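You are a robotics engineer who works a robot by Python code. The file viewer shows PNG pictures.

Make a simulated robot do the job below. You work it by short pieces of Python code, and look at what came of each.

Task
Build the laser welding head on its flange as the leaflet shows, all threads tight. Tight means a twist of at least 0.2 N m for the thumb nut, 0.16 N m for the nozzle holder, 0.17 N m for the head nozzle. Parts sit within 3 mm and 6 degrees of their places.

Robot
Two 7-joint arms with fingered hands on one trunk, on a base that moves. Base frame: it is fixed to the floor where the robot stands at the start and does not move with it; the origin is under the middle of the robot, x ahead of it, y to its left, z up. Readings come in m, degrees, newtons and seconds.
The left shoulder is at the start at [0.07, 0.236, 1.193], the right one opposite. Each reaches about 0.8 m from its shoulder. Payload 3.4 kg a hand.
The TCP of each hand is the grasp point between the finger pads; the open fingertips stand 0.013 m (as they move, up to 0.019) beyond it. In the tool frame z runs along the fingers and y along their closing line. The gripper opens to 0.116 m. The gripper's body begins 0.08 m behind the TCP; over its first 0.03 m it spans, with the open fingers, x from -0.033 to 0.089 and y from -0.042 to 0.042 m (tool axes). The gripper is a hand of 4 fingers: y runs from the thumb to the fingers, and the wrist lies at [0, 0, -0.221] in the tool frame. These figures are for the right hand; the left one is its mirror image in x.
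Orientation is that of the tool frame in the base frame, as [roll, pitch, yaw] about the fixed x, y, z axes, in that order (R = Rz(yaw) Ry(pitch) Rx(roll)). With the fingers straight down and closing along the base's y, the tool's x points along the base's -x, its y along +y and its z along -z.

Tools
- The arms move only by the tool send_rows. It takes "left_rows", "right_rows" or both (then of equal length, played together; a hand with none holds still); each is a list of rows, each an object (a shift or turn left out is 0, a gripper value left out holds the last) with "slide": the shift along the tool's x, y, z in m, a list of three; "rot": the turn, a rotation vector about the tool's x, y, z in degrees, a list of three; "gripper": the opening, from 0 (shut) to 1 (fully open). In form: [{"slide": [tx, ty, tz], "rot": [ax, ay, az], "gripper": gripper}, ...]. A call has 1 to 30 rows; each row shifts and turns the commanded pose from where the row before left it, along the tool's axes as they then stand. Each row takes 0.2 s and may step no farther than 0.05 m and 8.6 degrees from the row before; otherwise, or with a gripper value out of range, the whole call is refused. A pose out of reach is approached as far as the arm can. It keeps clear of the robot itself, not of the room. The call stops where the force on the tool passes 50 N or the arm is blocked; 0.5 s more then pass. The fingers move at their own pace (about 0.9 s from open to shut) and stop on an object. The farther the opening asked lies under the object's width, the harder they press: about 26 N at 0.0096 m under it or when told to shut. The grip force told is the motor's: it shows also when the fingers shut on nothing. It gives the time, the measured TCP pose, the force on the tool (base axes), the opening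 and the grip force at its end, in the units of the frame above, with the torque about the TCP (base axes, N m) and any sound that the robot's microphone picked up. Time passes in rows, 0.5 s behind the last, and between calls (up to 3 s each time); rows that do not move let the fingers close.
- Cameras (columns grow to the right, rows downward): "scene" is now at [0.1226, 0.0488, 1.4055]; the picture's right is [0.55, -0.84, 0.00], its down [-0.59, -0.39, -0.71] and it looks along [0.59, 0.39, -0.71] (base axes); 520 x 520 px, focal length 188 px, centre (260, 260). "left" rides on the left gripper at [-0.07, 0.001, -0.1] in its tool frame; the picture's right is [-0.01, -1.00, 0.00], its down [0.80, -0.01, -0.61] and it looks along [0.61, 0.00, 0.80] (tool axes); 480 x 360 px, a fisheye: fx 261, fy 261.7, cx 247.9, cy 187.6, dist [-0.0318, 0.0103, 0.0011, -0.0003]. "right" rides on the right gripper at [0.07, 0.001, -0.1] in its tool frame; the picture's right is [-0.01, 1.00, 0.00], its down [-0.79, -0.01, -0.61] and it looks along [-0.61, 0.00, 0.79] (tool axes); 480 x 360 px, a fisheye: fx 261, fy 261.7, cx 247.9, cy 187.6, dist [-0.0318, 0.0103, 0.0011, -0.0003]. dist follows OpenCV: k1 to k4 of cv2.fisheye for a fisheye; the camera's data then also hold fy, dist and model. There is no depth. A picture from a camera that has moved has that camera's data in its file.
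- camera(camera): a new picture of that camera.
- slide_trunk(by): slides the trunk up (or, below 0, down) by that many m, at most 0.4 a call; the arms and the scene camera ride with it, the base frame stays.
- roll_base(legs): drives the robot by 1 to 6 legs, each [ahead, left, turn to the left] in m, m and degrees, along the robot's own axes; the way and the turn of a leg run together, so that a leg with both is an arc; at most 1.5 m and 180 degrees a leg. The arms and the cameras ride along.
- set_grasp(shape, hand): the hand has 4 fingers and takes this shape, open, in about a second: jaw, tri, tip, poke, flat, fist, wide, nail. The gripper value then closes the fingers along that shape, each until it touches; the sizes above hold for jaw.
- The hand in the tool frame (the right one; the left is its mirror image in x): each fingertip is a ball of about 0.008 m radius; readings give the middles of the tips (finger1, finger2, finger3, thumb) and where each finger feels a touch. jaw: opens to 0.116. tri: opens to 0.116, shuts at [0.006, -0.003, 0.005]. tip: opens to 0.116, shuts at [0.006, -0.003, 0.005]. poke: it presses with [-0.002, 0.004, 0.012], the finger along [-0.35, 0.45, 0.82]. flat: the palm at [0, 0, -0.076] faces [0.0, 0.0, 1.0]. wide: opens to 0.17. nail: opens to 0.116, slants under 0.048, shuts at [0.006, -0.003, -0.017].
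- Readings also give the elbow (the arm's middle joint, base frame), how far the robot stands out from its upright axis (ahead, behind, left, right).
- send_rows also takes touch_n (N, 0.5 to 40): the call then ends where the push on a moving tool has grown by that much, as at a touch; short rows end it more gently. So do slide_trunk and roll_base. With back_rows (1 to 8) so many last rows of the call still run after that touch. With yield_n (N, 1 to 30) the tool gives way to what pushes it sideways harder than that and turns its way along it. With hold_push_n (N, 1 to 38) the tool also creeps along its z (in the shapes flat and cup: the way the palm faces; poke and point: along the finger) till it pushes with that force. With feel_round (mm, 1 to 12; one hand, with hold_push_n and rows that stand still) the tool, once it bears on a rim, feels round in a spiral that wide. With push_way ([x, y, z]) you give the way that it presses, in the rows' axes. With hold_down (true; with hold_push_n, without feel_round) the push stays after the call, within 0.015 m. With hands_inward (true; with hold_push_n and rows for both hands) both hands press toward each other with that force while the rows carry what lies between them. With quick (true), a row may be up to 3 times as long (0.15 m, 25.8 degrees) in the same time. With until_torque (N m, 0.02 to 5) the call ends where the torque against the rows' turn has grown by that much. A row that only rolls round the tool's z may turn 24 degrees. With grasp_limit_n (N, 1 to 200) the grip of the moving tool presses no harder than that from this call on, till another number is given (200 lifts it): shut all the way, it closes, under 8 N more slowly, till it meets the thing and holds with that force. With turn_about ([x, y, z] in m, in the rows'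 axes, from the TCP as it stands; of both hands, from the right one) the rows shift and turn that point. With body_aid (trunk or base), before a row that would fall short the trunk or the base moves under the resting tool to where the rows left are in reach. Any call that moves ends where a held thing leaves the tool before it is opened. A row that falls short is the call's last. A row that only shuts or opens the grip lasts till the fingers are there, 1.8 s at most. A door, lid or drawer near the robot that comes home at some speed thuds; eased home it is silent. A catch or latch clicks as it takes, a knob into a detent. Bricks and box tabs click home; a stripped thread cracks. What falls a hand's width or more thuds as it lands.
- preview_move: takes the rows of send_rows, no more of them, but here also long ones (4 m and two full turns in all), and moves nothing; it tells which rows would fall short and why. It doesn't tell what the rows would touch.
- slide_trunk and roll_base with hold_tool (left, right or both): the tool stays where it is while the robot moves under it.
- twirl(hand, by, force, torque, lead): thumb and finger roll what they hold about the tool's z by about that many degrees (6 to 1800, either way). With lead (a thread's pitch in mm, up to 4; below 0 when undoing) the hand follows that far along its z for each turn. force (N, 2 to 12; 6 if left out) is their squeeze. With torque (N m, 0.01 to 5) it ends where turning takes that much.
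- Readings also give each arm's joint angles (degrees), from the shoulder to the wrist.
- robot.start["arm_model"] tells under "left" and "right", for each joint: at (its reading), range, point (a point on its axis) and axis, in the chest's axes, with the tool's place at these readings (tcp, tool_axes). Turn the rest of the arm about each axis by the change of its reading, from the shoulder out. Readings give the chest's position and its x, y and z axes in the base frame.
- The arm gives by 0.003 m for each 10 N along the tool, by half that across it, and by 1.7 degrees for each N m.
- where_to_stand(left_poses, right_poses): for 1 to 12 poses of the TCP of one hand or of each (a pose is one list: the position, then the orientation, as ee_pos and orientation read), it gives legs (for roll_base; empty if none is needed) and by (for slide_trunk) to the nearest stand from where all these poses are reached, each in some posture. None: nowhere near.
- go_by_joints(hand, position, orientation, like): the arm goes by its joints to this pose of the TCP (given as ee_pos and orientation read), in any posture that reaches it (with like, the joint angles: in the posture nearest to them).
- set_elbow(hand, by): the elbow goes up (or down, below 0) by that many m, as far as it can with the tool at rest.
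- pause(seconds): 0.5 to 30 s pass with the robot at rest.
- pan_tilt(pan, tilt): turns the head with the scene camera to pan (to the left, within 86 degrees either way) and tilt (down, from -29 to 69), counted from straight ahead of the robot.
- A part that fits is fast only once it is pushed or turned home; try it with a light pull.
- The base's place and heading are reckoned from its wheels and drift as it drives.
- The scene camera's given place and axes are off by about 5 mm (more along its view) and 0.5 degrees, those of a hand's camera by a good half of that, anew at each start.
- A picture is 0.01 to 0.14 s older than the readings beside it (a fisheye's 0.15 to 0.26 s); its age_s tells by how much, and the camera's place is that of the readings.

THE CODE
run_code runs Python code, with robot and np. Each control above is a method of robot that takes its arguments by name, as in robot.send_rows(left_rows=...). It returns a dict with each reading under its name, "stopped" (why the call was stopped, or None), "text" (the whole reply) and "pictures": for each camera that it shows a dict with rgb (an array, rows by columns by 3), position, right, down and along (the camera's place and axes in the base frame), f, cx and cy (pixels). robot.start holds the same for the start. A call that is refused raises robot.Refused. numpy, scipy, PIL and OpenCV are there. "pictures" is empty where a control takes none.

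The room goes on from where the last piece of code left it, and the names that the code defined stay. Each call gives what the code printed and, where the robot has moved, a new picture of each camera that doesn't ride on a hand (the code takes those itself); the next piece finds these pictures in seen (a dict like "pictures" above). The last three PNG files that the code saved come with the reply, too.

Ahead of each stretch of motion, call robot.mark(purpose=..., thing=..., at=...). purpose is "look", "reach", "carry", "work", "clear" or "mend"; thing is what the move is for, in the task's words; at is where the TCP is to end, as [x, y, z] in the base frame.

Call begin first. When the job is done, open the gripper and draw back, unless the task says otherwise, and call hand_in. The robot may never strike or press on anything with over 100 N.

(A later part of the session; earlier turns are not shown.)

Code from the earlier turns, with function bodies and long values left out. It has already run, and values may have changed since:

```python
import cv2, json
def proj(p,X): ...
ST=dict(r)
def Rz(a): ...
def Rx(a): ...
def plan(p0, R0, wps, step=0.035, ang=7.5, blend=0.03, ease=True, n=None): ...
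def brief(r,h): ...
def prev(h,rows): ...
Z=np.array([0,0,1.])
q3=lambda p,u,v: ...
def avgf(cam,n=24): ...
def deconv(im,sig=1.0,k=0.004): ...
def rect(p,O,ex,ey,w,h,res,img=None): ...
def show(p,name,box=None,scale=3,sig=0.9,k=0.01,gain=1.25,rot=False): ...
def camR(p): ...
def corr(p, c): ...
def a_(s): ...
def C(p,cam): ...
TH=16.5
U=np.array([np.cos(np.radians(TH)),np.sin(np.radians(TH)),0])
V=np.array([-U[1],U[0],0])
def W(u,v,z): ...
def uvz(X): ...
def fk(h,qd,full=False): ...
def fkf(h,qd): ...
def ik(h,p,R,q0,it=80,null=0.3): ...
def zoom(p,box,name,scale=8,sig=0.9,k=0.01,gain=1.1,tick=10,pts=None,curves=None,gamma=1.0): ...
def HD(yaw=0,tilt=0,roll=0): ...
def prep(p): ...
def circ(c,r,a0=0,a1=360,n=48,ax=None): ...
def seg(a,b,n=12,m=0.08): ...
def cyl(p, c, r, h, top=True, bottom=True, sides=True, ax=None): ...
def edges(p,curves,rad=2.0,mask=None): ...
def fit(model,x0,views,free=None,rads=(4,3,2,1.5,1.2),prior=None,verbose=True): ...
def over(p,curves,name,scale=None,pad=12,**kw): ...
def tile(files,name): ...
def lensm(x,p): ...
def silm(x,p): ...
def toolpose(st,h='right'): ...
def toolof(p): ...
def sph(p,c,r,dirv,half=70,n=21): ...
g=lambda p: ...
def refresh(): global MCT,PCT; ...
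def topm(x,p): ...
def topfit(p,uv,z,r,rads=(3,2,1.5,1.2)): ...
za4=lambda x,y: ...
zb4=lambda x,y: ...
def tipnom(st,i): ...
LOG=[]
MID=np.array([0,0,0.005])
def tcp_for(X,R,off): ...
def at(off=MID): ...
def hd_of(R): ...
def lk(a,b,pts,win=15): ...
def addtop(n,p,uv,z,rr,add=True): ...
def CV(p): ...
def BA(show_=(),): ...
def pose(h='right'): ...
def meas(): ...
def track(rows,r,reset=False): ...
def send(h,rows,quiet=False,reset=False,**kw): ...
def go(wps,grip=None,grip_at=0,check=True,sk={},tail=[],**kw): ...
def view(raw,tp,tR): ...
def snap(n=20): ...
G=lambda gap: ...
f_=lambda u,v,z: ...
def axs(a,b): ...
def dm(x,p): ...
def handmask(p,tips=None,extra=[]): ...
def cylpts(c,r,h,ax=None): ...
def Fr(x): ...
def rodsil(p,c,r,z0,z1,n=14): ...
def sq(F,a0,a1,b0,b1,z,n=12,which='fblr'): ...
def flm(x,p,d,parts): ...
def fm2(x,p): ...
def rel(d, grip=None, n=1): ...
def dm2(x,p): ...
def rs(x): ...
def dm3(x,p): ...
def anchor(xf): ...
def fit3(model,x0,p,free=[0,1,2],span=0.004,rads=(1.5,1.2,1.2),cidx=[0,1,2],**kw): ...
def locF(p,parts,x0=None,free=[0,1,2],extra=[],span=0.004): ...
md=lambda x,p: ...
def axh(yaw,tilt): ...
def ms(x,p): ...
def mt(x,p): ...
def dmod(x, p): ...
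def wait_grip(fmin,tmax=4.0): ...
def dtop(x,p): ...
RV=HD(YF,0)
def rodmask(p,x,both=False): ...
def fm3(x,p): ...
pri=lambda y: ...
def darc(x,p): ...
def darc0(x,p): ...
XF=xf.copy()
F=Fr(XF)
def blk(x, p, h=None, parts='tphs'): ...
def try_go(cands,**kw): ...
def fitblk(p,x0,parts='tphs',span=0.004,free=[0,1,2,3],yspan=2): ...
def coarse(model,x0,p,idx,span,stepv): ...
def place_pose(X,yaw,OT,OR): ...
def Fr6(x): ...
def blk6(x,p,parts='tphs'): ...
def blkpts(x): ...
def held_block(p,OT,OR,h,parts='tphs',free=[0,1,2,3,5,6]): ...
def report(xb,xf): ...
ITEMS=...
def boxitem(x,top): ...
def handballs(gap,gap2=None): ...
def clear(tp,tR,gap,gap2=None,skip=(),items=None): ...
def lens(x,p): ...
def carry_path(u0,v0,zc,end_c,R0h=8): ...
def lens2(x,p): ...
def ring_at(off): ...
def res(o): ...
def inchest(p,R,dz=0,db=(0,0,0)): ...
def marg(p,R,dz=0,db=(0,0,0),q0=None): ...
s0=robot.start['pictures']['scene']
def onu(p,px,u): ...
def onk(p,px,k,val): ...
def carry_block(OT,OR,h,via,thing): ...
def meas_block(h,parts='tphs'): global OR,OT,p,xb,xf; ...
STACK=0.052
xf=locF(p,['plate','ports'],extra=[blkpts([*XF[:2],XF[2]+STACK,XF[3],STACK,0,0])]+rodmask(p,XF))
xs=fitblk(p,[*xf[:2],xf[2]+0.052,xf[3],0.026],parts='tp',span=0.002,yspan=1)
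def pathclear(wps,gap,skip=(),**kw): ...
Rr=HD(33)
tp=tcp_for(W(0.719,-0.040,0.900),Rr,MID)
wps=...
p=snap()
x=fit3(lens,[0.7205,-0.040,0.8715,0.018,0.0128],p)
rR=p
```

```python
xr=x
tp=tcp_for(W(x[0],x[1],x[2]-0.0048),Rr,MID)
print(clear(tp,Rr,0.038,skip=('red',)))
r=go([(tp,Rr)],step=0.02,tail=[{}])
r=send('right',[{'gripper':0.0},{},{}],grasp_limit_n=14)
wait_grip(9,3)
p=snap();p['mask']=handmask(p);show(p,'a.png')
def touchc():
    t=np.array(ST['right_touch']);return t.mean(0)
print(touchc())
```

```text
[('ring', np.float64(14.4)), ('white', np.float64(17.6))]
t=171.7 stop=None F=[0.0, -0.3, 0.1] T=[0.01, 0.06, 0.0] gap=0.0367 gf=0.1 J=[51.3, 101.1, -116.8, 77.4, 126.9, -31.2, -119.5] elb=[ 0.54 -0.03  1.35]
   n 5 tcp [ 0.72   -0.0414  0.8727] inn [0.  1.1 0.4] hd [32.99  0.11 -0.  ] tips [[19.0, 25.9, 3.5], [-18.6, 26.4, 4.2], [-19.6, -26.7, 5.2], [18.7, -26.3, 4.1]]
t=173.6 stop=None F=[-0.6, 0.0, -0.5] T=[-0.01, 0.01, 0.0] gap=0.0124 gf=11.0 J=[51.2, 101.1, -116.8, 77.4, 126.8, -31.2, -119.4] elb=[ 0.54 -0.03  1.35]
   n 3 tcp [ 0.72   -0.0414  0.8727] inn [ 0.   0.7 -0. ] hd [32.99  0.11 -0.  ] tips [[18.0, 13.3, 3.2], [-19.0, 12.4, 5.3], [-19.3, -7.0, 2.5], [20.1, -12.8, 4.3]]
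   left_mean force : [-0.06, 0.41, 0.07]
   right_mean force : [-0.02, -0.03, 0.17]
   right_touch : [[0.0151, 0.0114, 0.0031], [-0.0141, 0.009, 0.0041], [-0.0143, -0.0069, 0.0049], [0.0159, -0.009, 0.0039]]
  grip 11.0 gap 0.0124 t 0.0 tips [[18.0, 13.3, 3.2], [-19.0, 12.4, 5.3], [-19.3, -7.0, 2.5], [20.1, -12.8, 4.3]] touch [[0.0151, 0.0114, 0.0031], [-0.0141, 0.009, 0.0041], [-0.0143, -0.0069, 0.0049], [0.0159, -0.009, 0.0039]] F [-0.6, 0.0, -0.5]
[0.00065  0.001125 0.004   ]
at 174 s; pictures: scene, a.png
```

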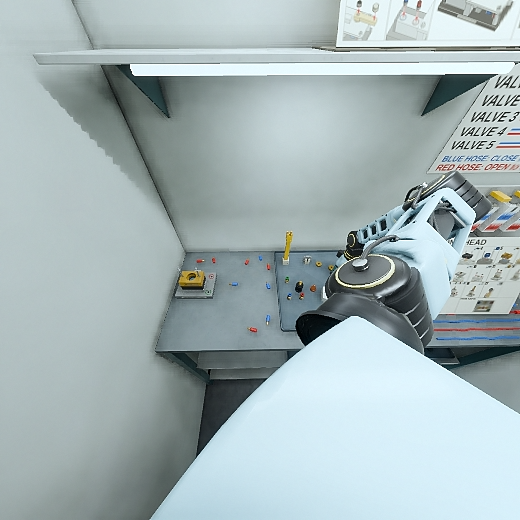

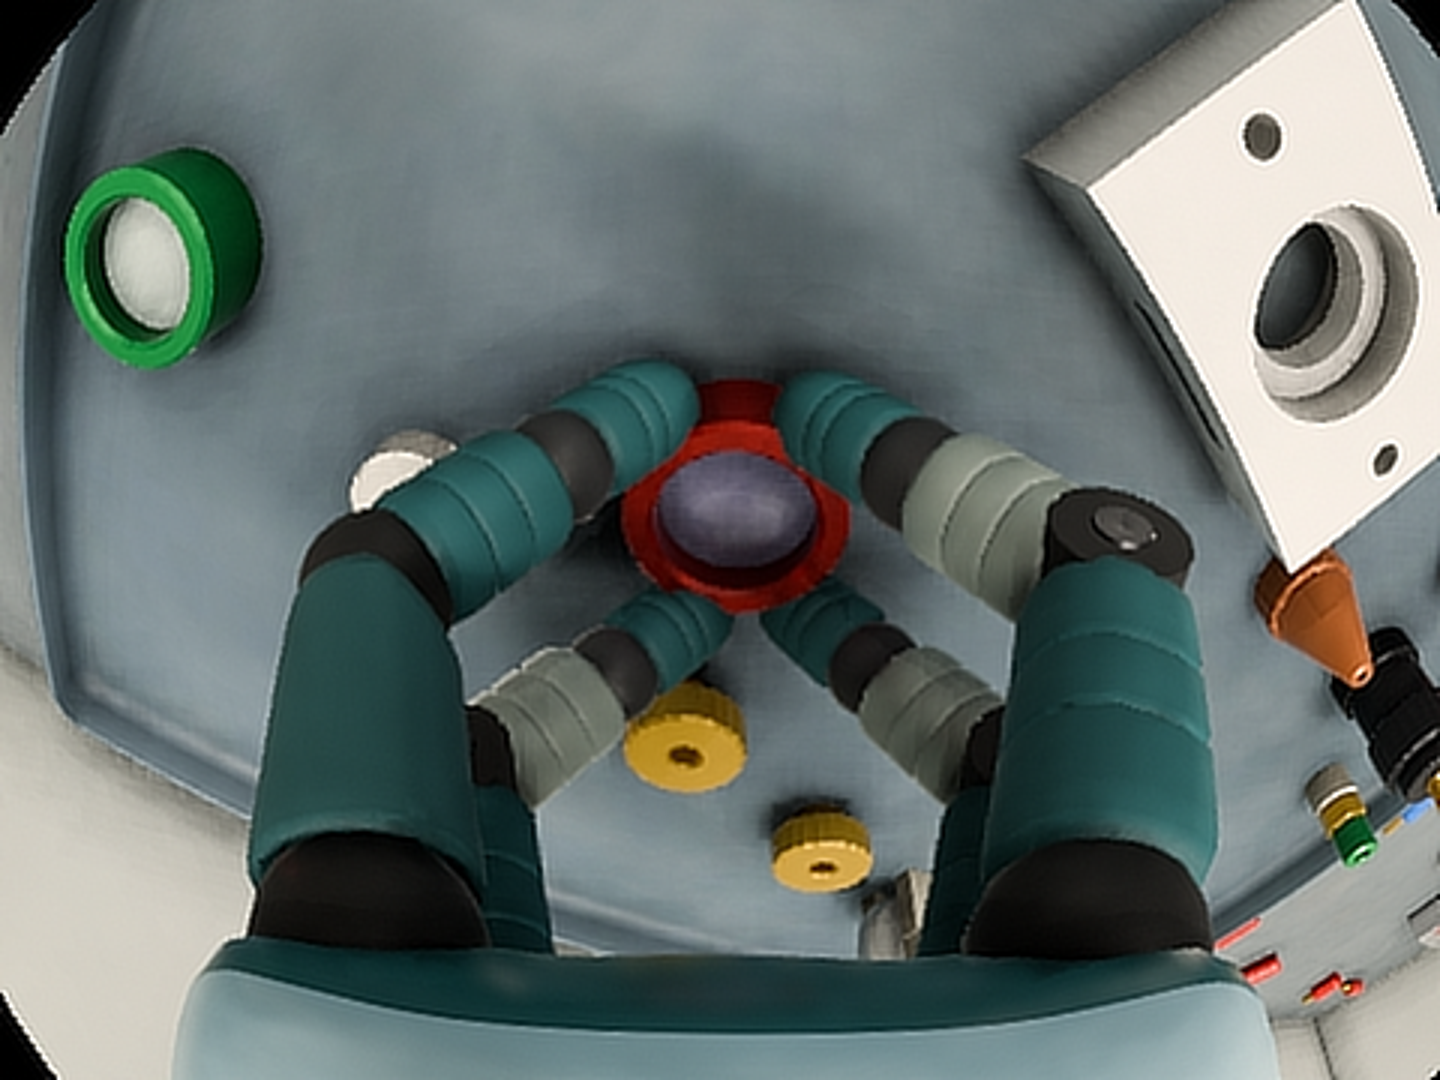

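```python
def nearmask(p,extra=[]):
    raw=p.get('raw',p);tips=np.array(raw['st']['right_fingertips']);tp,tR=p['tp'],p['tR']
    m=np.zeros((360,480),np.uint8);m[312:]=1
    for t in tips[[0,3]]:
        s=np.sign(t[1]);yk=np.interp(abs(t[1]),[0.008,0.021,0.033,0.039,0.066],[0.040,0.0486,0.056,0.058,0.059])
        k=np.array([0.019,s*yk,-0.033]);t=np.array([0.019,t[1],t[2]])
        for f in np.linspace(0,1,14):
            X=tp+tR@(t*(1-f)+k*f);uv=proj(p,X);cv2.circle(m,(int(round(uv[0])),int(round(uv[1]))),int(261*(0.008+0.004*f)/np.linalg.norm(X-p['position'])+1.5),1,-1)
    for pts in extra: cv2.fillConvexPoly(m,cv2.convexHull(proj(p,pts).round().astype(np.int32)),1)
    return m>0
def lensH(x,p):
    c=W(*x[:3]);d=p['position']-c;az=np.degrees(np.arctan2(d@V,d@U))
    return [circ(c-Z*0.0008,0.018,az+75,az+285,50),circ(c,0.0128,az+110,az+250,24),circ(c-Z*0.0152,0.018,az-25,az+25,12)]
def held_lens(p,O0,extra=[]):
    tp,tR=p['tp'],p['tR'];p['mask']=nearmask(p,extra)
    x=fit3(lensH,[*uvz(tp+tR@O0)],p,span=0.002);return x,tR.T@(W(*x[:3])-tp)
x3,OL=held_lens(p,np.array([0.0005,0.0005,0.0005]));print(OL)
over(p,lensH(x3,p),'a.png')
```

```text
med|res| 0.15 n 74 / 86
[ 0.00286884  0.00057186 -0.00119261]
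at 174 s; pictures: a.png
```

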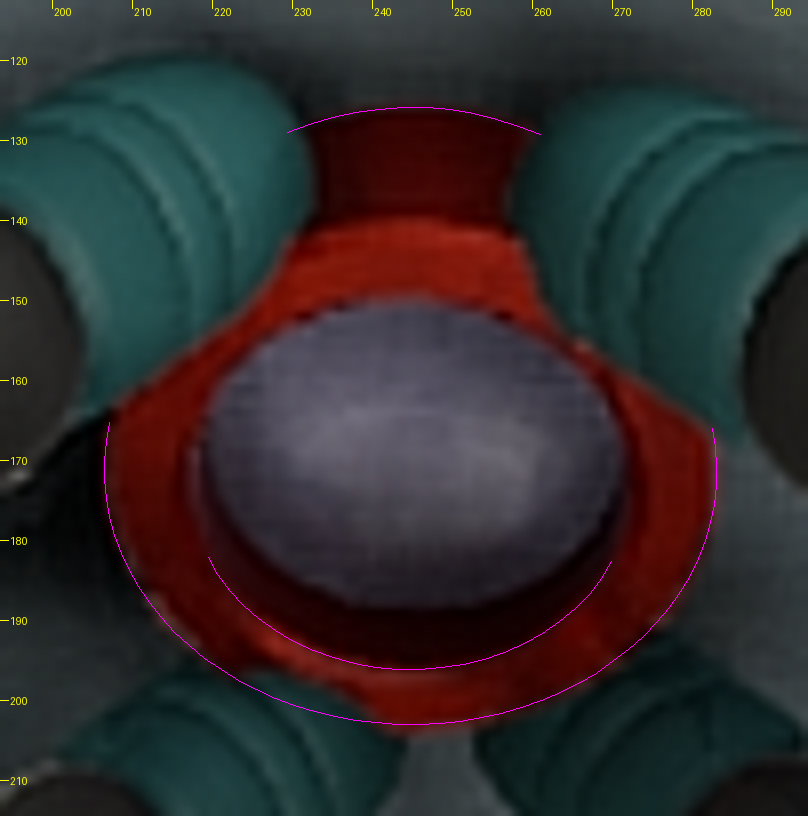

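```python
OL=np.array([0.0015,0.0006,0.0005]);ITEMS.pop('red',None)
tp,tR=pose()
wps=[(tp+Z*0.06,HD(38)),(W(0.68,0.17,1.0),HD(60)),(F(0,-0.11,0.147),HD(85)),(tcp_for(F(0,0,0.14),RV,OL),RV),(tcp_for(F(0,0,STACK+0.016+0.006),RV,OL),RV)]
print(pathclear(wps,0.02,step=0.045,blend=0.025))
robot.mark(purpose='carry',thing='red lens',at=tcp_for(F(0,0,STACK+0.011),RV,OL).tolist())
r=try_go([wps],step=0.045,blend=0.025)
def meas_lens():
    global p,xf,x3,OLm
    p=snap()
    xf=locF(p,['plate','ports'],extra=[blkpts([*XF[:2],XF[2]+STACK,XF[3],STACK,0,0])]+rodmask(p,XF));print('flange',(xf-XF)*1e3)
    p['mask']=handmask(p,extra=rodmask(p,xf,True)+[cylpts(p['tp']+p['tR']@OL,0.019,0.016)]);xs=fitblk(p,[*xf[:2],xf[2]+STACK,xf[3],0.026],parts='t',span=0.002,yspan=1);print('top block',(xs[:3]-xf[:3])*1e3,xs[3]-xf[3])
    x3,OLm=held_lens(p,OL,extra=[cylpts(Fr(xf)(0,-0.033,0.111),0.0036,0.104)]);print('in hand',OLm*1e3,'touch',touchc()*1e3)
    print('lens-pocket',(uvz(p['tp']+p['tR']@OL)-xf[:3])*1e3)
    over(p,lensH(x3,p)+blk(xs,p,parts='t'),'a.png')
meas_lens()
```

```text
('nutA', np.float64(23.8))
path 0 19
t=179.4 stop=None F=[-0.6, 0.5, 0.5] T=[-0.01, 0.0, -0.01] gap=0.0136 gf=14.2 J=[64.2, 25.8, -69.5, 54.8, 66.2, -83.5, -103.0] elb=[0.57 0.29 1.23]
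   n 21 tcp [0.6724 0.5787 0.9651] inn [-2.3  1.1 -0.6] hd [ 8.951e+01 -3.000e-02  2.000e-02] tips [[19.2, 13.8, 2.1], [-18.5, 7.8, 1.9], [-18.3, -4.9, 1.6], [20.2, -13.9, 3.6]]
   left_mean force : [-0.11, -0.09, 0.08]
   right_mean force : [0.1, 0.08, -0.42]
   right_touch : [[0.0163, 0.0107, 0.0044], [-0.0134, 0.0064, 0.0023], [-0.0149, -0.0059, 0.0044], [0.0166, -0.0106, 0.0045]]
  med|res| 0.12 n 97 / 168
flange [ 0.54386776  0.20381853 -0.59094935  0.        ]
  med|res| 0.14 n 26 / 64
top block [-0.08215543 -0.62676378 51.77626838] -0.19071224164641454
  med|res| 0.17 n 57 / 86
in hand [ 0.07349054 -0.22109527  3.05896859] touch [1.15 0.15 3.9 ]
lens-pocket [-2.33943954  0.64910342 74.11872333]
at 179 s; pictures: scene, a.png
```

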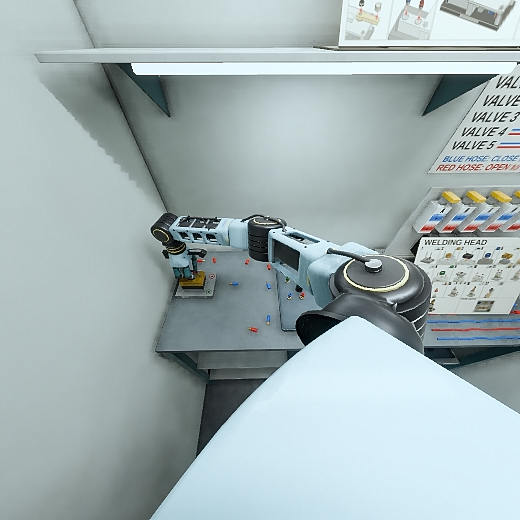

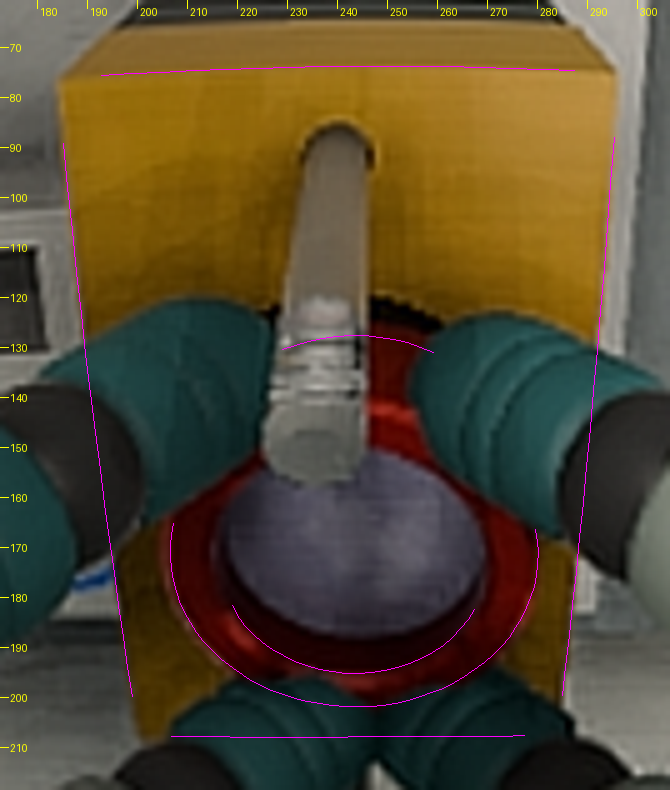

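```python
anchor(xf)
OL=np.array([0.0021,-0.0003,0.0002]);R_=pose()[1]
ctr=np.array([0,-0.0004])
t1=tcp_for(F(*ctr,STACK+0.016+0.002),R_,OL);t2=tcp_for(F(*ctr,STACK+0.008+0.0025),R_,OL)
print(uvz(t1-pose()[0])*1e3)
r=send('right',rel(t1-pose()[0],n=1)+rel(t2-t1,n=3)+[{}],touch_n=5)
print((at(OL)-uvz(F(0,0,STACK+0.008)))*1e3, uvz(np.array(ST['right_force'])))
p=snap();show(p,'a.png')
```

```text
anchor shift mm [-0.54 -0.2   0.59]
[ 1.4407569  -0.44161734 -4.41870265]
t=181.1 stop=None F=[0.5, 1.7, 3.6] T=[-0.06, -0.11, -0.01] gap=0.0133 gf=13.8 J=[63.7, 24.8, -69.7, 52.5, 65.8, -82.1, -104.0] elb=[0.57 0.29 1.23]
   n 5 tcp [0.6734 0.578  0.9539] inn [2.1 0.3 2.1] hd [ 8.951e+01 -4.000e-02 -2.000e-02] tips [[19.1, 13.4, 3.2], [-18.7, 8.0, 3.2], [-18.3, -4.9, 1.6], [19.9, -12.6, 4.4]]
   right_touch : [[0.0159, 0.0104, 0.0052], [-0.014, 0.0074, 0.003], [-0.0152, -0.0063, 0.0047], [0.0164, -0.0108, 0.0054]]
[ 0.13445123 -0.37794552  2.63647112] [0.96223595 1.48798588 3.6       ]
at 181 s; pictures: scene, a.png
```

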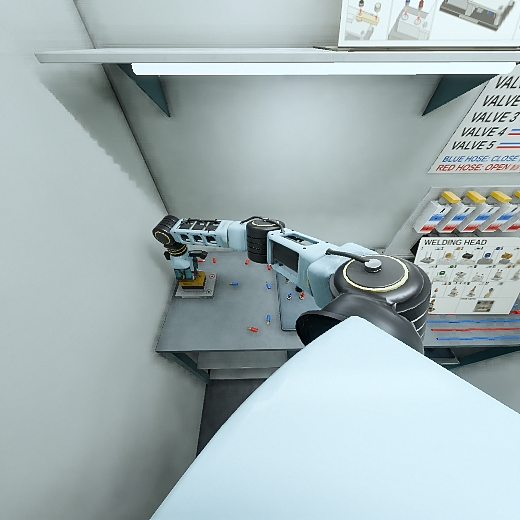

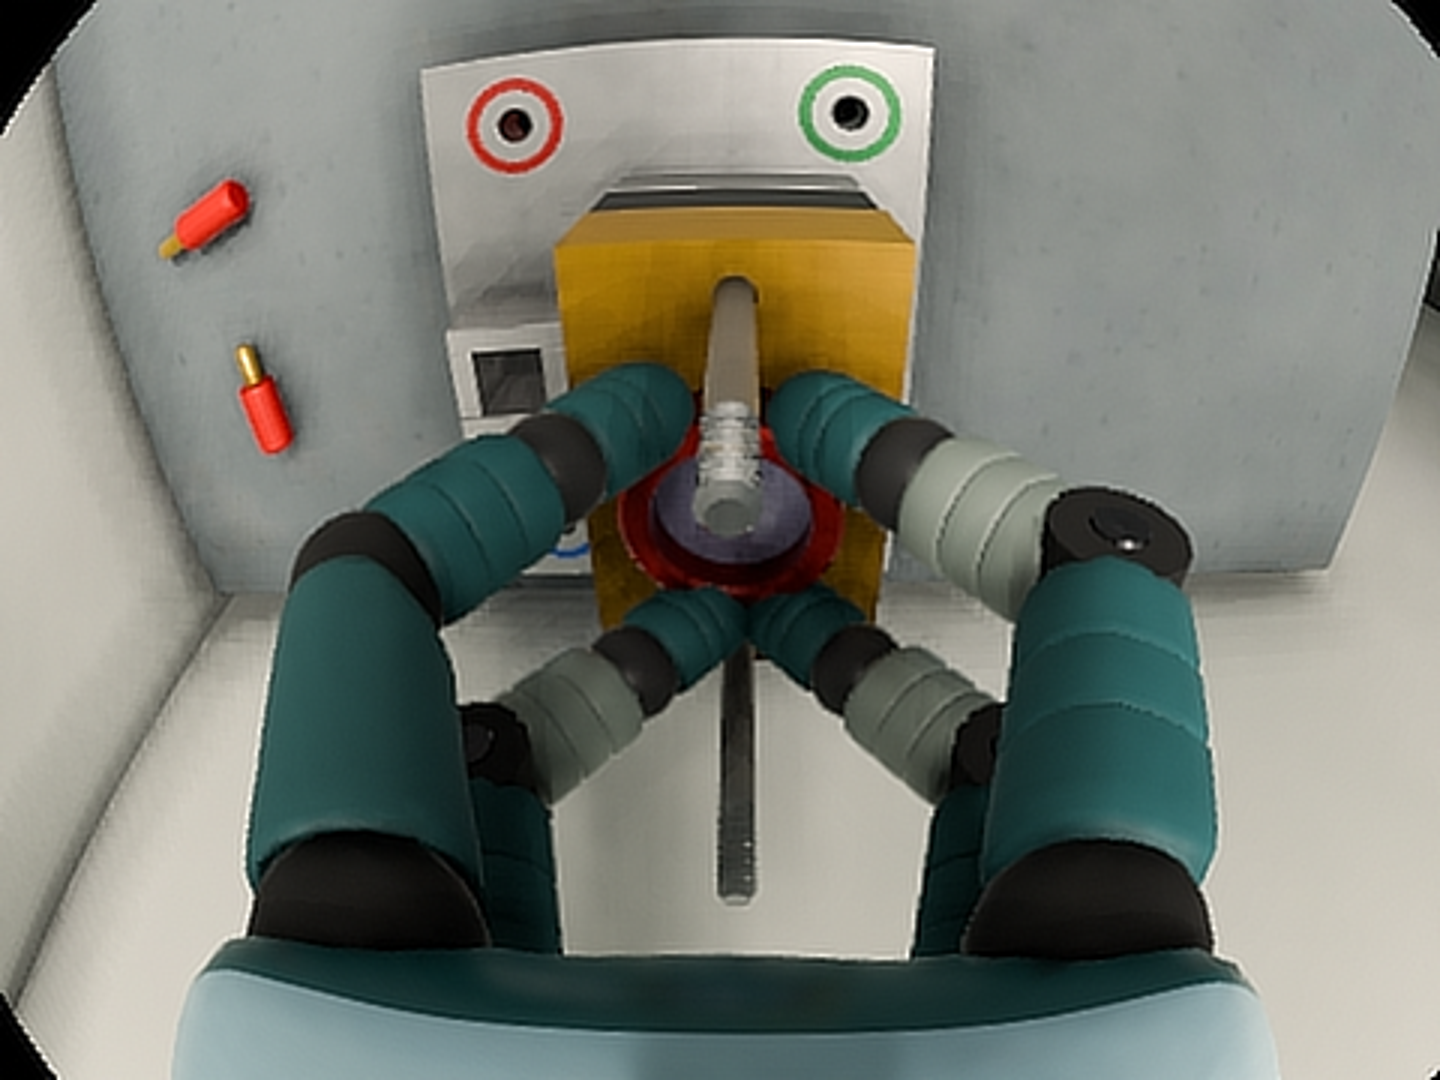

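```python
robot.mark(purpose='clear',thing='red lens',at=tcp_for(F(0,0,0.135),RV,MID).tolist())
r=send('right',rel(Z*0.0015,grip=G(0.036))+[{},{}])
p=snap()
xf=locF(p,['plate','ports'],extra=[blkpts([*XF[:2],XF[2]+STACK,XF[3],STACK,0,0])]+rodmask(p,XF));print('flange',(xf-XF)*1e3)
def seatfit(p,xf,ztop):
    p['mask']=handmask(p,extra=[cylpts(Fr(xf)(0,-0.033,0.111),0.0036,0.111-ztop+0.008)])
    m=lambda x,p:(lambda c,az:[circ(c-Z*0.0008,0.018,az+75,az+285,50),circ(c,0.0128,az+110,az+250,24)])(W(*x[:3]),-90)
    x=fit3(m,[*xf[:2],xf[2]+ztop],p,span=0.002);print('lens top',(x[:3]-xf[:3])*1e3);return m(x,p)
over(p,seatfit(p,xf,STACK+0.008),'a.png',pad=25)
anchor(xf)
# white block from the earlier views
rR['mask']=handmask(rR);xw=fitblk(rR,[0.63,0.012,0.881,-10,0.026],parts='tphs',span=0.008,yspan=5);print(xw);over(rR,blk(xw,rR),'b.png')
rR['mask']=handmask(rR);xgr=fit3(lens,[0.7275,-0.148,0.8715,0.018,0.0128],rR);print(xgr)
```

```text
t=182.4 stop=None F=[0.6, -0.2, 0.6] T=[0.0, 0.02, 0.01] gap=0.039 gf=0.0 J=[63.6, 25.0, -69.6, 52.8, 65.9, -82.2, -104.1] elb=[0.57 0.29 1.23]
   n 3 tcp [0.6736 0.578  0.9554] inn [ 2.3 -0.3 -0.4] hd [ 8.949e+01 -4.000e-02 -1.000e-02] tips [[19.2, 25.8, 4.1], [-18.7, 27.0, 4.5], [-19.3, -26.3, 5.0], [18.2, -27.9, 5.4]]
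   left_mean force : [0.07, 0.22, 0.1]
   right_mean force : [0.01, 0.26, 1.53]
  med|res| 0.09 n 102 / 168
flange [-0.82406289  0.64132468  0.24156942  0.        ]
  med|res| 0.21 n 73 / 74
lens top [ 5.18625097e-02 -4.06494457e-01  5.94045777e+01]
anchor shift mm [ 0.82 -0.64 -0.24]
  med|res| 0.16 n 145 / 152
[ 6.30572546e-01  1.20553468e-02  8.81302739e-01 -1.30496502e+01
  2.60000000e-02]
  med|res| 0.17 n 70 / 79
[ 0.7277892  -0.15132902  0.87218564  0.018       0.0128    ]
at 182 s; pictures: scene, a.png, b.png
```

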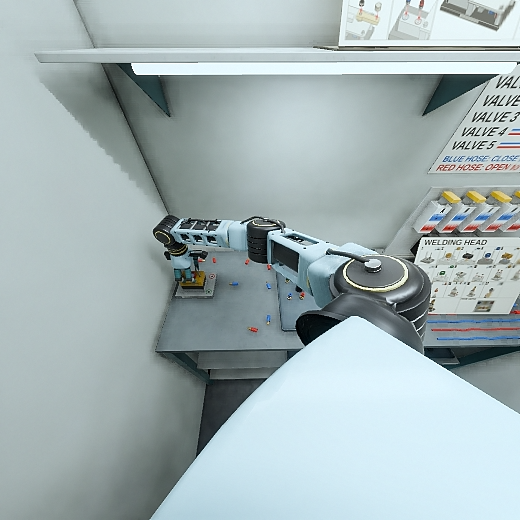

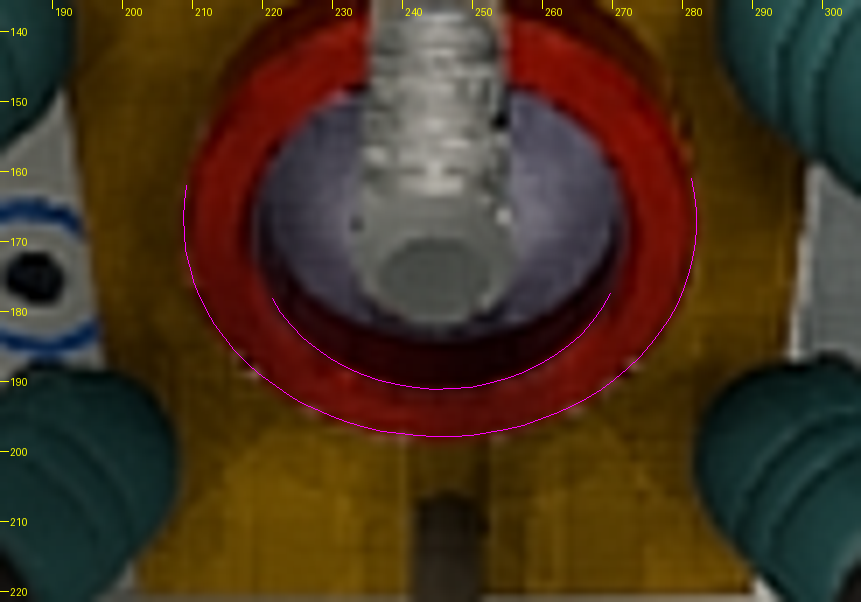

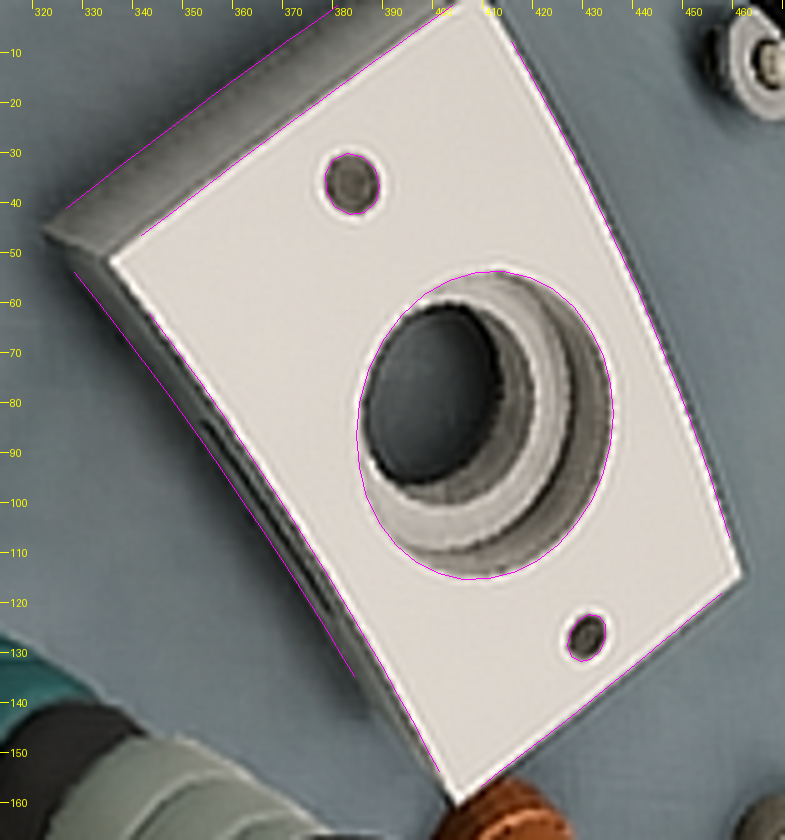

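```python
ITEMS['washA']=[(0.558,0.075,0.009,0.870)];ITEMS['washB']=[(0.561,0.025,0.009,0.870)];ITEMS['green']=[(0.7278,-0.151,0.018,0.872)]
Rw=HD(90+xw[3]);tg=tcp_for(W(xw[0],xw[1],xw[2]-0.008),Rw,MID);tp=tg+Z*0.036
print(clear(tg,Rw,0.066,skip=('white',)),marg(tg,Rw),marg(tp,Rw))
wps=[(tcp_for(F(0,0,0.135),RV,MID),RV),(F(-0.008,-0.10,0.15),HD(87)),(W(0.64,0.17,1.0),HD(80)),(tp+Z*0.03+V*0.015,Rw),(tp,Rw)]
print(pathclear(wps,0.066,step=0.045,blend=0.025))
robot.mark(purpose='reach',thing='white block',at=tg.tolist())
r=try_go([wps],grip=G(0.066),grip_at=5,step=0.045,blend=0.025)
p=snap();p['mask']=handmask(p);show(p,'a.png');rW=p
xw2=fitblk(p,xw,yspan=2,free=[0,1,2,3,4]);print(xw2);over(p,blk(xw2,p),'b.png')
```

```text
[('washB', np.float64(15.6)), ('washA', np.float64(31.1))] (38, array([  17.,  109.,  -93.,  106.,   99.,  -15., -127.])) (31, array([  27.,  116.,  -97.,  111.,   99.,  -20., -130.]))
('white', np.float64(22.7))
path 0 17
t=187.1 stop=None F=[0.1, 0.8, 0.8] T=[-0.01, 0.0, -0.03] gap=0.0656 gf=0.1 J=[41.3, 116.8, -106.0, 110.2, 94.1, -26.8, -129.3] elb=[ 0.51 -0.05  1.41]
   n 19 tcp [0.6314 0.0121 0.9133] inn [ 1.2  0.  -1.5] hd [7.695e+01 1.000e-02 0.000e+00] tips [[18.1, 40.2, 3.6], [-18.6, 40.9, 3.9], [-19.7, -41.4, 4.9], [17.7, -40.7, 5.1]]
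   left_mean force : [-0.2, -0.15, -0.01]
   right_mean force : [0.28, -0.24, -0.26]
  med|res| 0.15 n 135 / 136
[ 6.30211377e-01  1.18579957e-02  8.80308771e-01 -1.32155707e+01
  2.45918873e-02]
at 187 s; pictures: scene, a.png, b.png
```

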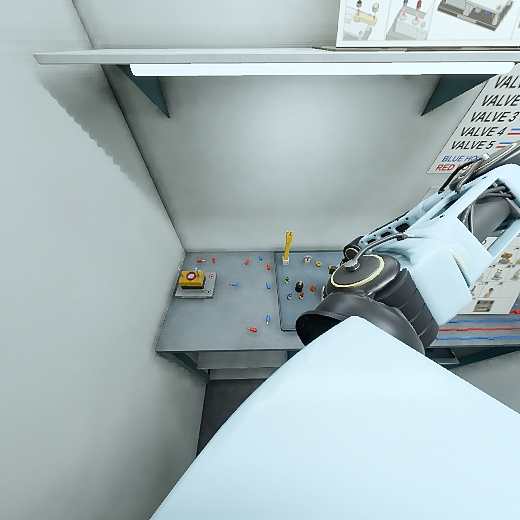

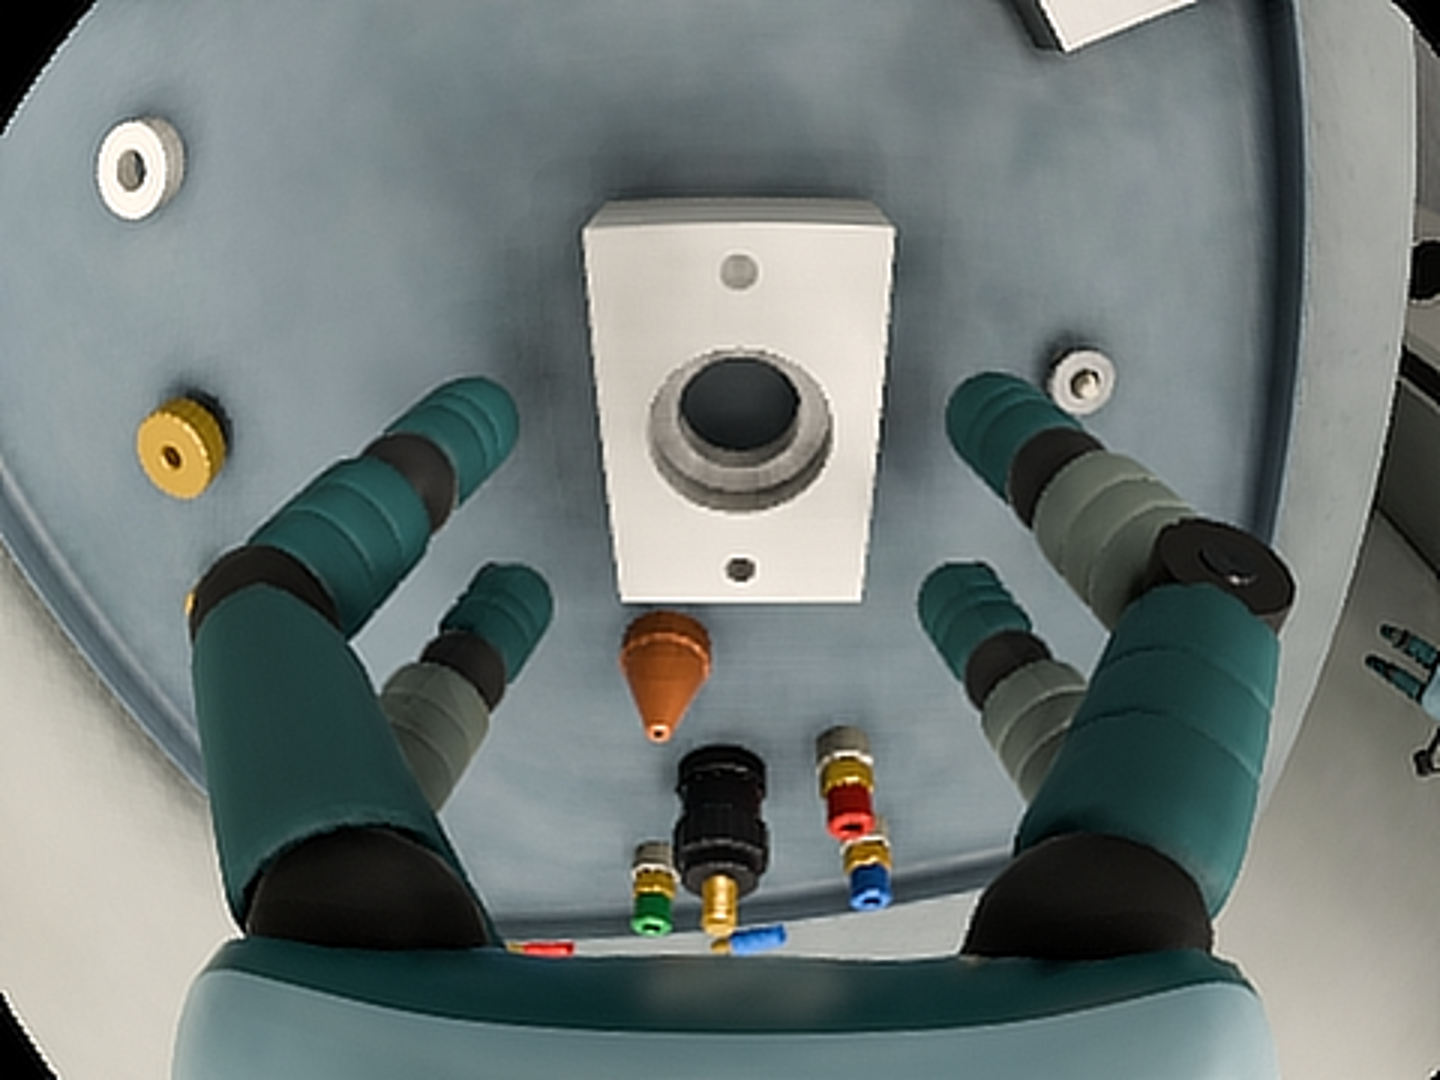

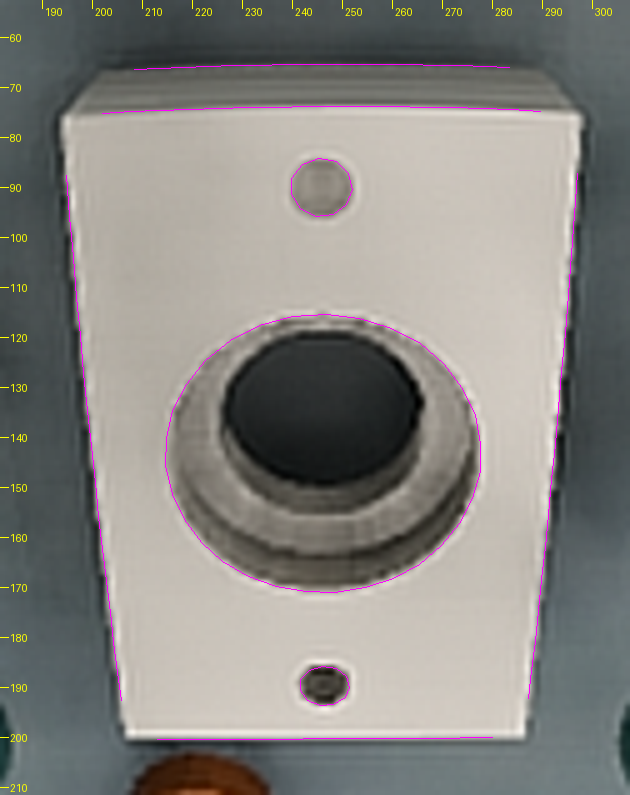

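```python
hW=0.0243
Rw=HD(90+xw2[3]);tg=tcp_for(W(xw2[0],xw2[1],xw2[2]-0.008),Rw,MID)
r=go([(tg,Rw)],step=0.02,tail=[{}])
r=send('right',[{'gripper':0.0},{},{}],grasp_limit_n=20)
wait_grip(14,2)
p=snap();tp,tR=pose()
OT=tR.T@(W(*xw2[:3])-tp);OR=tR.T@Rz(TH+xw2[3])
xb=held_block(p,OT,OR,hW);print(xb)
Fb,Ab=Fr6(xb);OT=tR.T@(Fb(0,0,0)-tp);OR=tR.T@Ab;print(OT,OR.round(3))
over(p,blk6(xb,p,'tphs'),'b.png')
ITEMS.pop('white',None)
if ST['right_gripper_force']>14 and 0.044<ST['right_finger_gap']<0.054 and np.linalg.norm(OT[:2])<0.003:
    r=carry_block(OT,OR,hW,[(tp+Z*0.075,tR),(W(0.635,0.12,0.985),HD(80)),(W(0.65,0.33,1.03),HD(86))],'white block')
    meas_block(hW)
```

```text
t=188.4 stop=None F=[-0.7, -0.2, 0.3] T=[0.02, -0.01, -0.04] gap=0.0656 gf=0.1 J=[40.3, 109.6, -109.5, 105.0, 92.5, -21.7, -126.3] elb=[ 0.52 -0.04  1.38]
   n 5 tcp [0.6304 0.0122 0.8775] inn [0.4 0.9 0.6] hd [7.685e+01 1.000e-02 2.000e-02] tips [[18.1, 40.2, 3.6], [-18.6, 40.9, 3.9], [-19.7, -41.4, 4.9], [17.7, -40.7, 5.1]]
t=189.9 stop=None F=[0.3, -0.2, 0.5] T=[-0.02, 0.05, 0.03] gap=0.048 gf=20.0 J=[40.3, 109.6, -109.5, 104.9, 92.5, -21.7, -126.4] elb=[ 0.52 -0.04  1.38]
   n 3 tcp [0.6304 0.0122 0.8775] inn [ 0.5  0.6 -0. ] hd [7.685e+01 1.000e-02 2.000e-02] tips [[18.9, 32.5, 5.5], [-19.0, 32.0, 4.9], [-19.2, -32.1, 4.8], [18.3, -31.2, 4.1]]
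   left_mean force : [-0.15, 0.11, 0.04]
   right_mean force : [0.23, -0.2, -0.01]
   right_touch : [[0.019, 0.0262, 0.0051], [-0.0188, 0.027, 0.0053], [-0.0192, -0.027, 0.0049], [0.0187, -0.0267, 0.0041]]
  grip 20.0 gap 0.048 t 0.0 tips [[18.9, 32.5, 5.5], [-19.0, 32.0, 4.9], [-19.2, -32.1, 4.8], [18.3, -31.2, 4.1]] touch [[0.019, 0.0262, 0.0051], [-0.0188, 0.027, 0.0053], [-0.0192, -0.027, 0.0049], [0.0187, -0.0267, 0.0041]] F [0.3, -0.2, 0.5]
  med|res| 0.24 n 138 / 164
[ 6.29545507e-01  1.12524106e-02  8.81201659e-01 -1.33892450e+01
  2.43000000e-02  1.31626113e-02 -1.12710261e-01]
[ 0.0011279   0.00057529 -0.00365614] [[ 0.004 -1.     0.001]
 [-1.    -0.004  0.002]
 [-0.002 -0.001 -1.   ]]
path 0 18
t=195.0 stop=None F=[0.4, 0.5, -2.6] T=[0.01, 0.0, 0.0] gap=0.048 gf=20.0 J=[67.8, 29.3, -65.5, 62.8, 66.9, -92.0, -100.5] elb=[0.59 0.28 1.25]
   n 20 tcp [0.6744 0.5767 1.0309] inn [ 0.4 -1.   0.3] hd [8.966e+01 5.000e-02 9.000e-02] tips [[18.9, 32.5, 5.5], [-19.0, 32.0, 4.9], [-18.9, -31.0, 5.2], [18.3, -31.2, 4.1]]
   left_mean force : [0.0, -0.18, 0.0]
   right_mean force : [0.39, 0.31, -2.45]
   right_touch : [[0.0187, 0.0275, 0.0048], [-0.0185, 0.0273, 0.0054], [-0.0185, -0.0273, 0.0053], [0.0191, -0.0269, 0.0043]]
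  med|res| 0.14 n 126 / 164
  med|res| 0.11 n 98 / 212
[ 0.6739  0.5757  1.0342 -0.6149  0.0243 -0.2618 -0.0032] [ 1.27478395 -1.43424613 -0.98782737  0.        ] [ 0.00098949  0.00052046 -0.00322926]
 hole-rodtop -1 [-0.97  0.75 11.95]
 hole-rodtop 1 [-0.87  0.75 11.65]
at 195 s; pictures: scene, b.png, a.png
```

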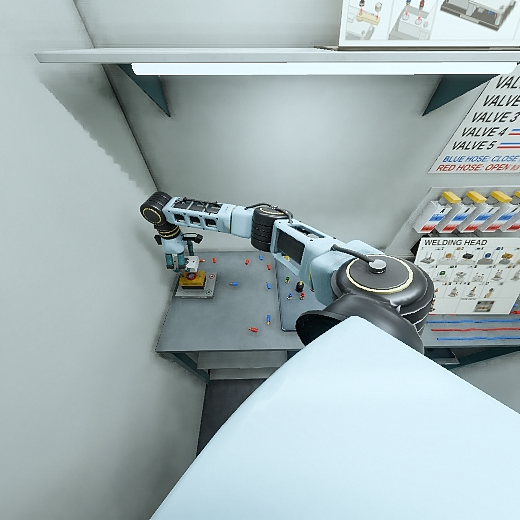

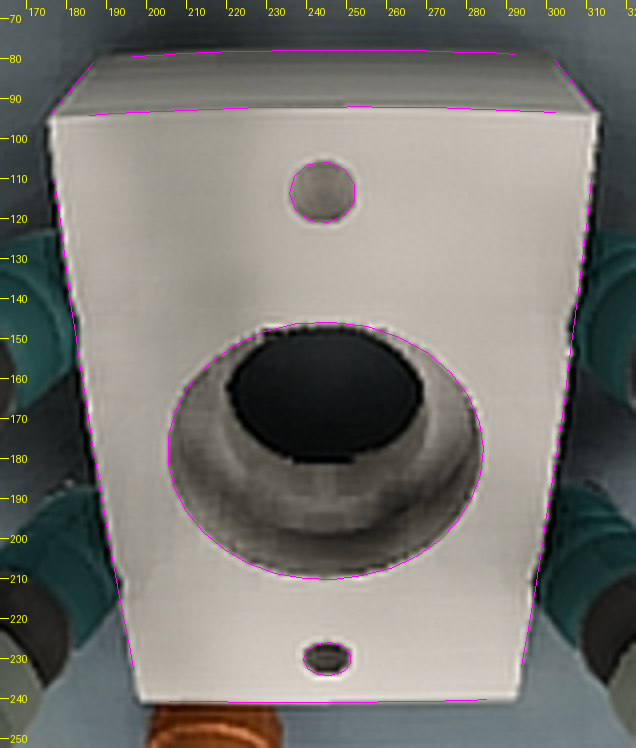

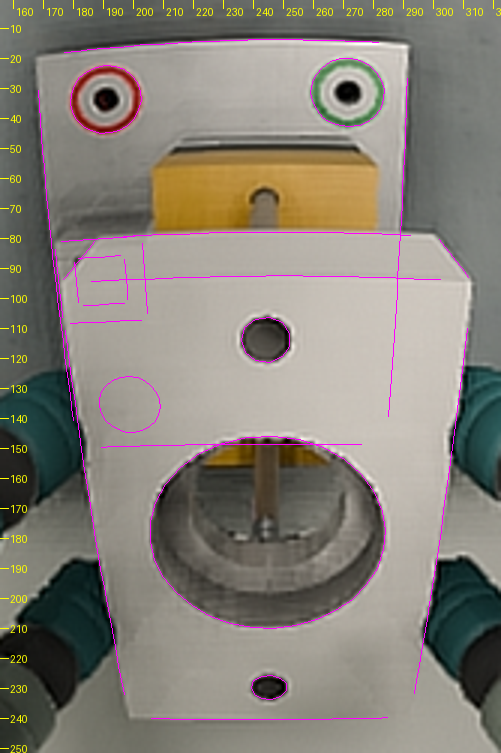

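```python
anchor(xf)
d=0.00092*U-0.00075*V
r=send('right',rel(d-Z*0.006)+[{}]+rel(-Z*0.013,n=3),touch_n=2.5)
print('block top over boss',(at(OT)-XF[:3])*1e3,uvz(np.array(r['right_force'])))
if not r['stopped']:
    dz=at(OT)[2]-(XF[2]+0.076)+0.001
    r=send('right',rel(-Z*dz,n=6)+[{}],touch_n=5)
    print('block top over boss',(at(OT)-XF[:3])*1e3,uvz(np.array(r['right_force'])))
p=snap();show(p,'a.png')
```

```text
anchor shift mm [-1.27  1.43  0.99]
t=196.6 stop=None F=[-1.2, 0.3, -2.8] T=[0.01, -0.03, 0.01] gap=0.048 gf=19.8 J=[66.2, 28.7, -65.9, 61.1, 66.1, -89.8, -101.3] elb=[0.59 0.28 1.25]
   n 5 tcp [0.6741 0.5774 1.0129] inn [ 1.3 -1.  -1.2] hd [8.964e+01 1.100e-01 7.000e-02] tips [[18.9, 32.5, 5.5], [-19.3, 32.2, 3.8], [-18.9, -31.0, 5.2], [18.3, -31.2, 4.1]]
   right_touch : [[0.0193, 0.0268, 0.0042], [-0.0189, 0.0269, 0.0042], [-0.0191, -0.0268, 0.005], [0.0185, -0.0275, 0.0044]]
block top over boss [7.86951855e-02 4.47950798e-02 1.25018986e+02] [-1.06537908  0.62846433 -2.8       ]
t=199.4 stop=stopped in row 7 (right hand): the force on the tool changed by as much as was asked; the commanded pose now lies on the row's line, as far along as the tool got F=[0.0, 1.3, -0.3] T=[-0.05, 0.02, 0.0] gap=0.0481 gf=20.0 J=[63.8, 26.3, -68.9, 55.4, 65.9, -83.4, -103.3] elb=[0.58 0.29 1.23]
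   n 7 tcp [0.6747 0.5757 0.9654] inn [ 0.6 -1.6  2.5] hd [8.959e+01 2.300e-01 8.000e-02] tips [[18.6, 31.8, 3.7], [-19.3, 32.2, 3.8], [-18.9, -31.0, 5.2], [18.3, -31.2, 4.1]]
   right_touch : [[0.0187, 0.0267, 0.004], [-0.019, 0.0268, 0.0043], [-0.0184, -0.0269, 0.0049], [0.0189, -0.0275, 0.0046]]
   stopped in row 7 (right hand) : the force on the tool changed by as much as was asked; the commanded pose now lies on the row's line, as far along as the tool got
block top over boss [ 0.65487374 -1.59678128 77.51893284] [ 0.36921995  1.24646566 -0.3       ]
at 199 s; pictures: scene, a.png
```

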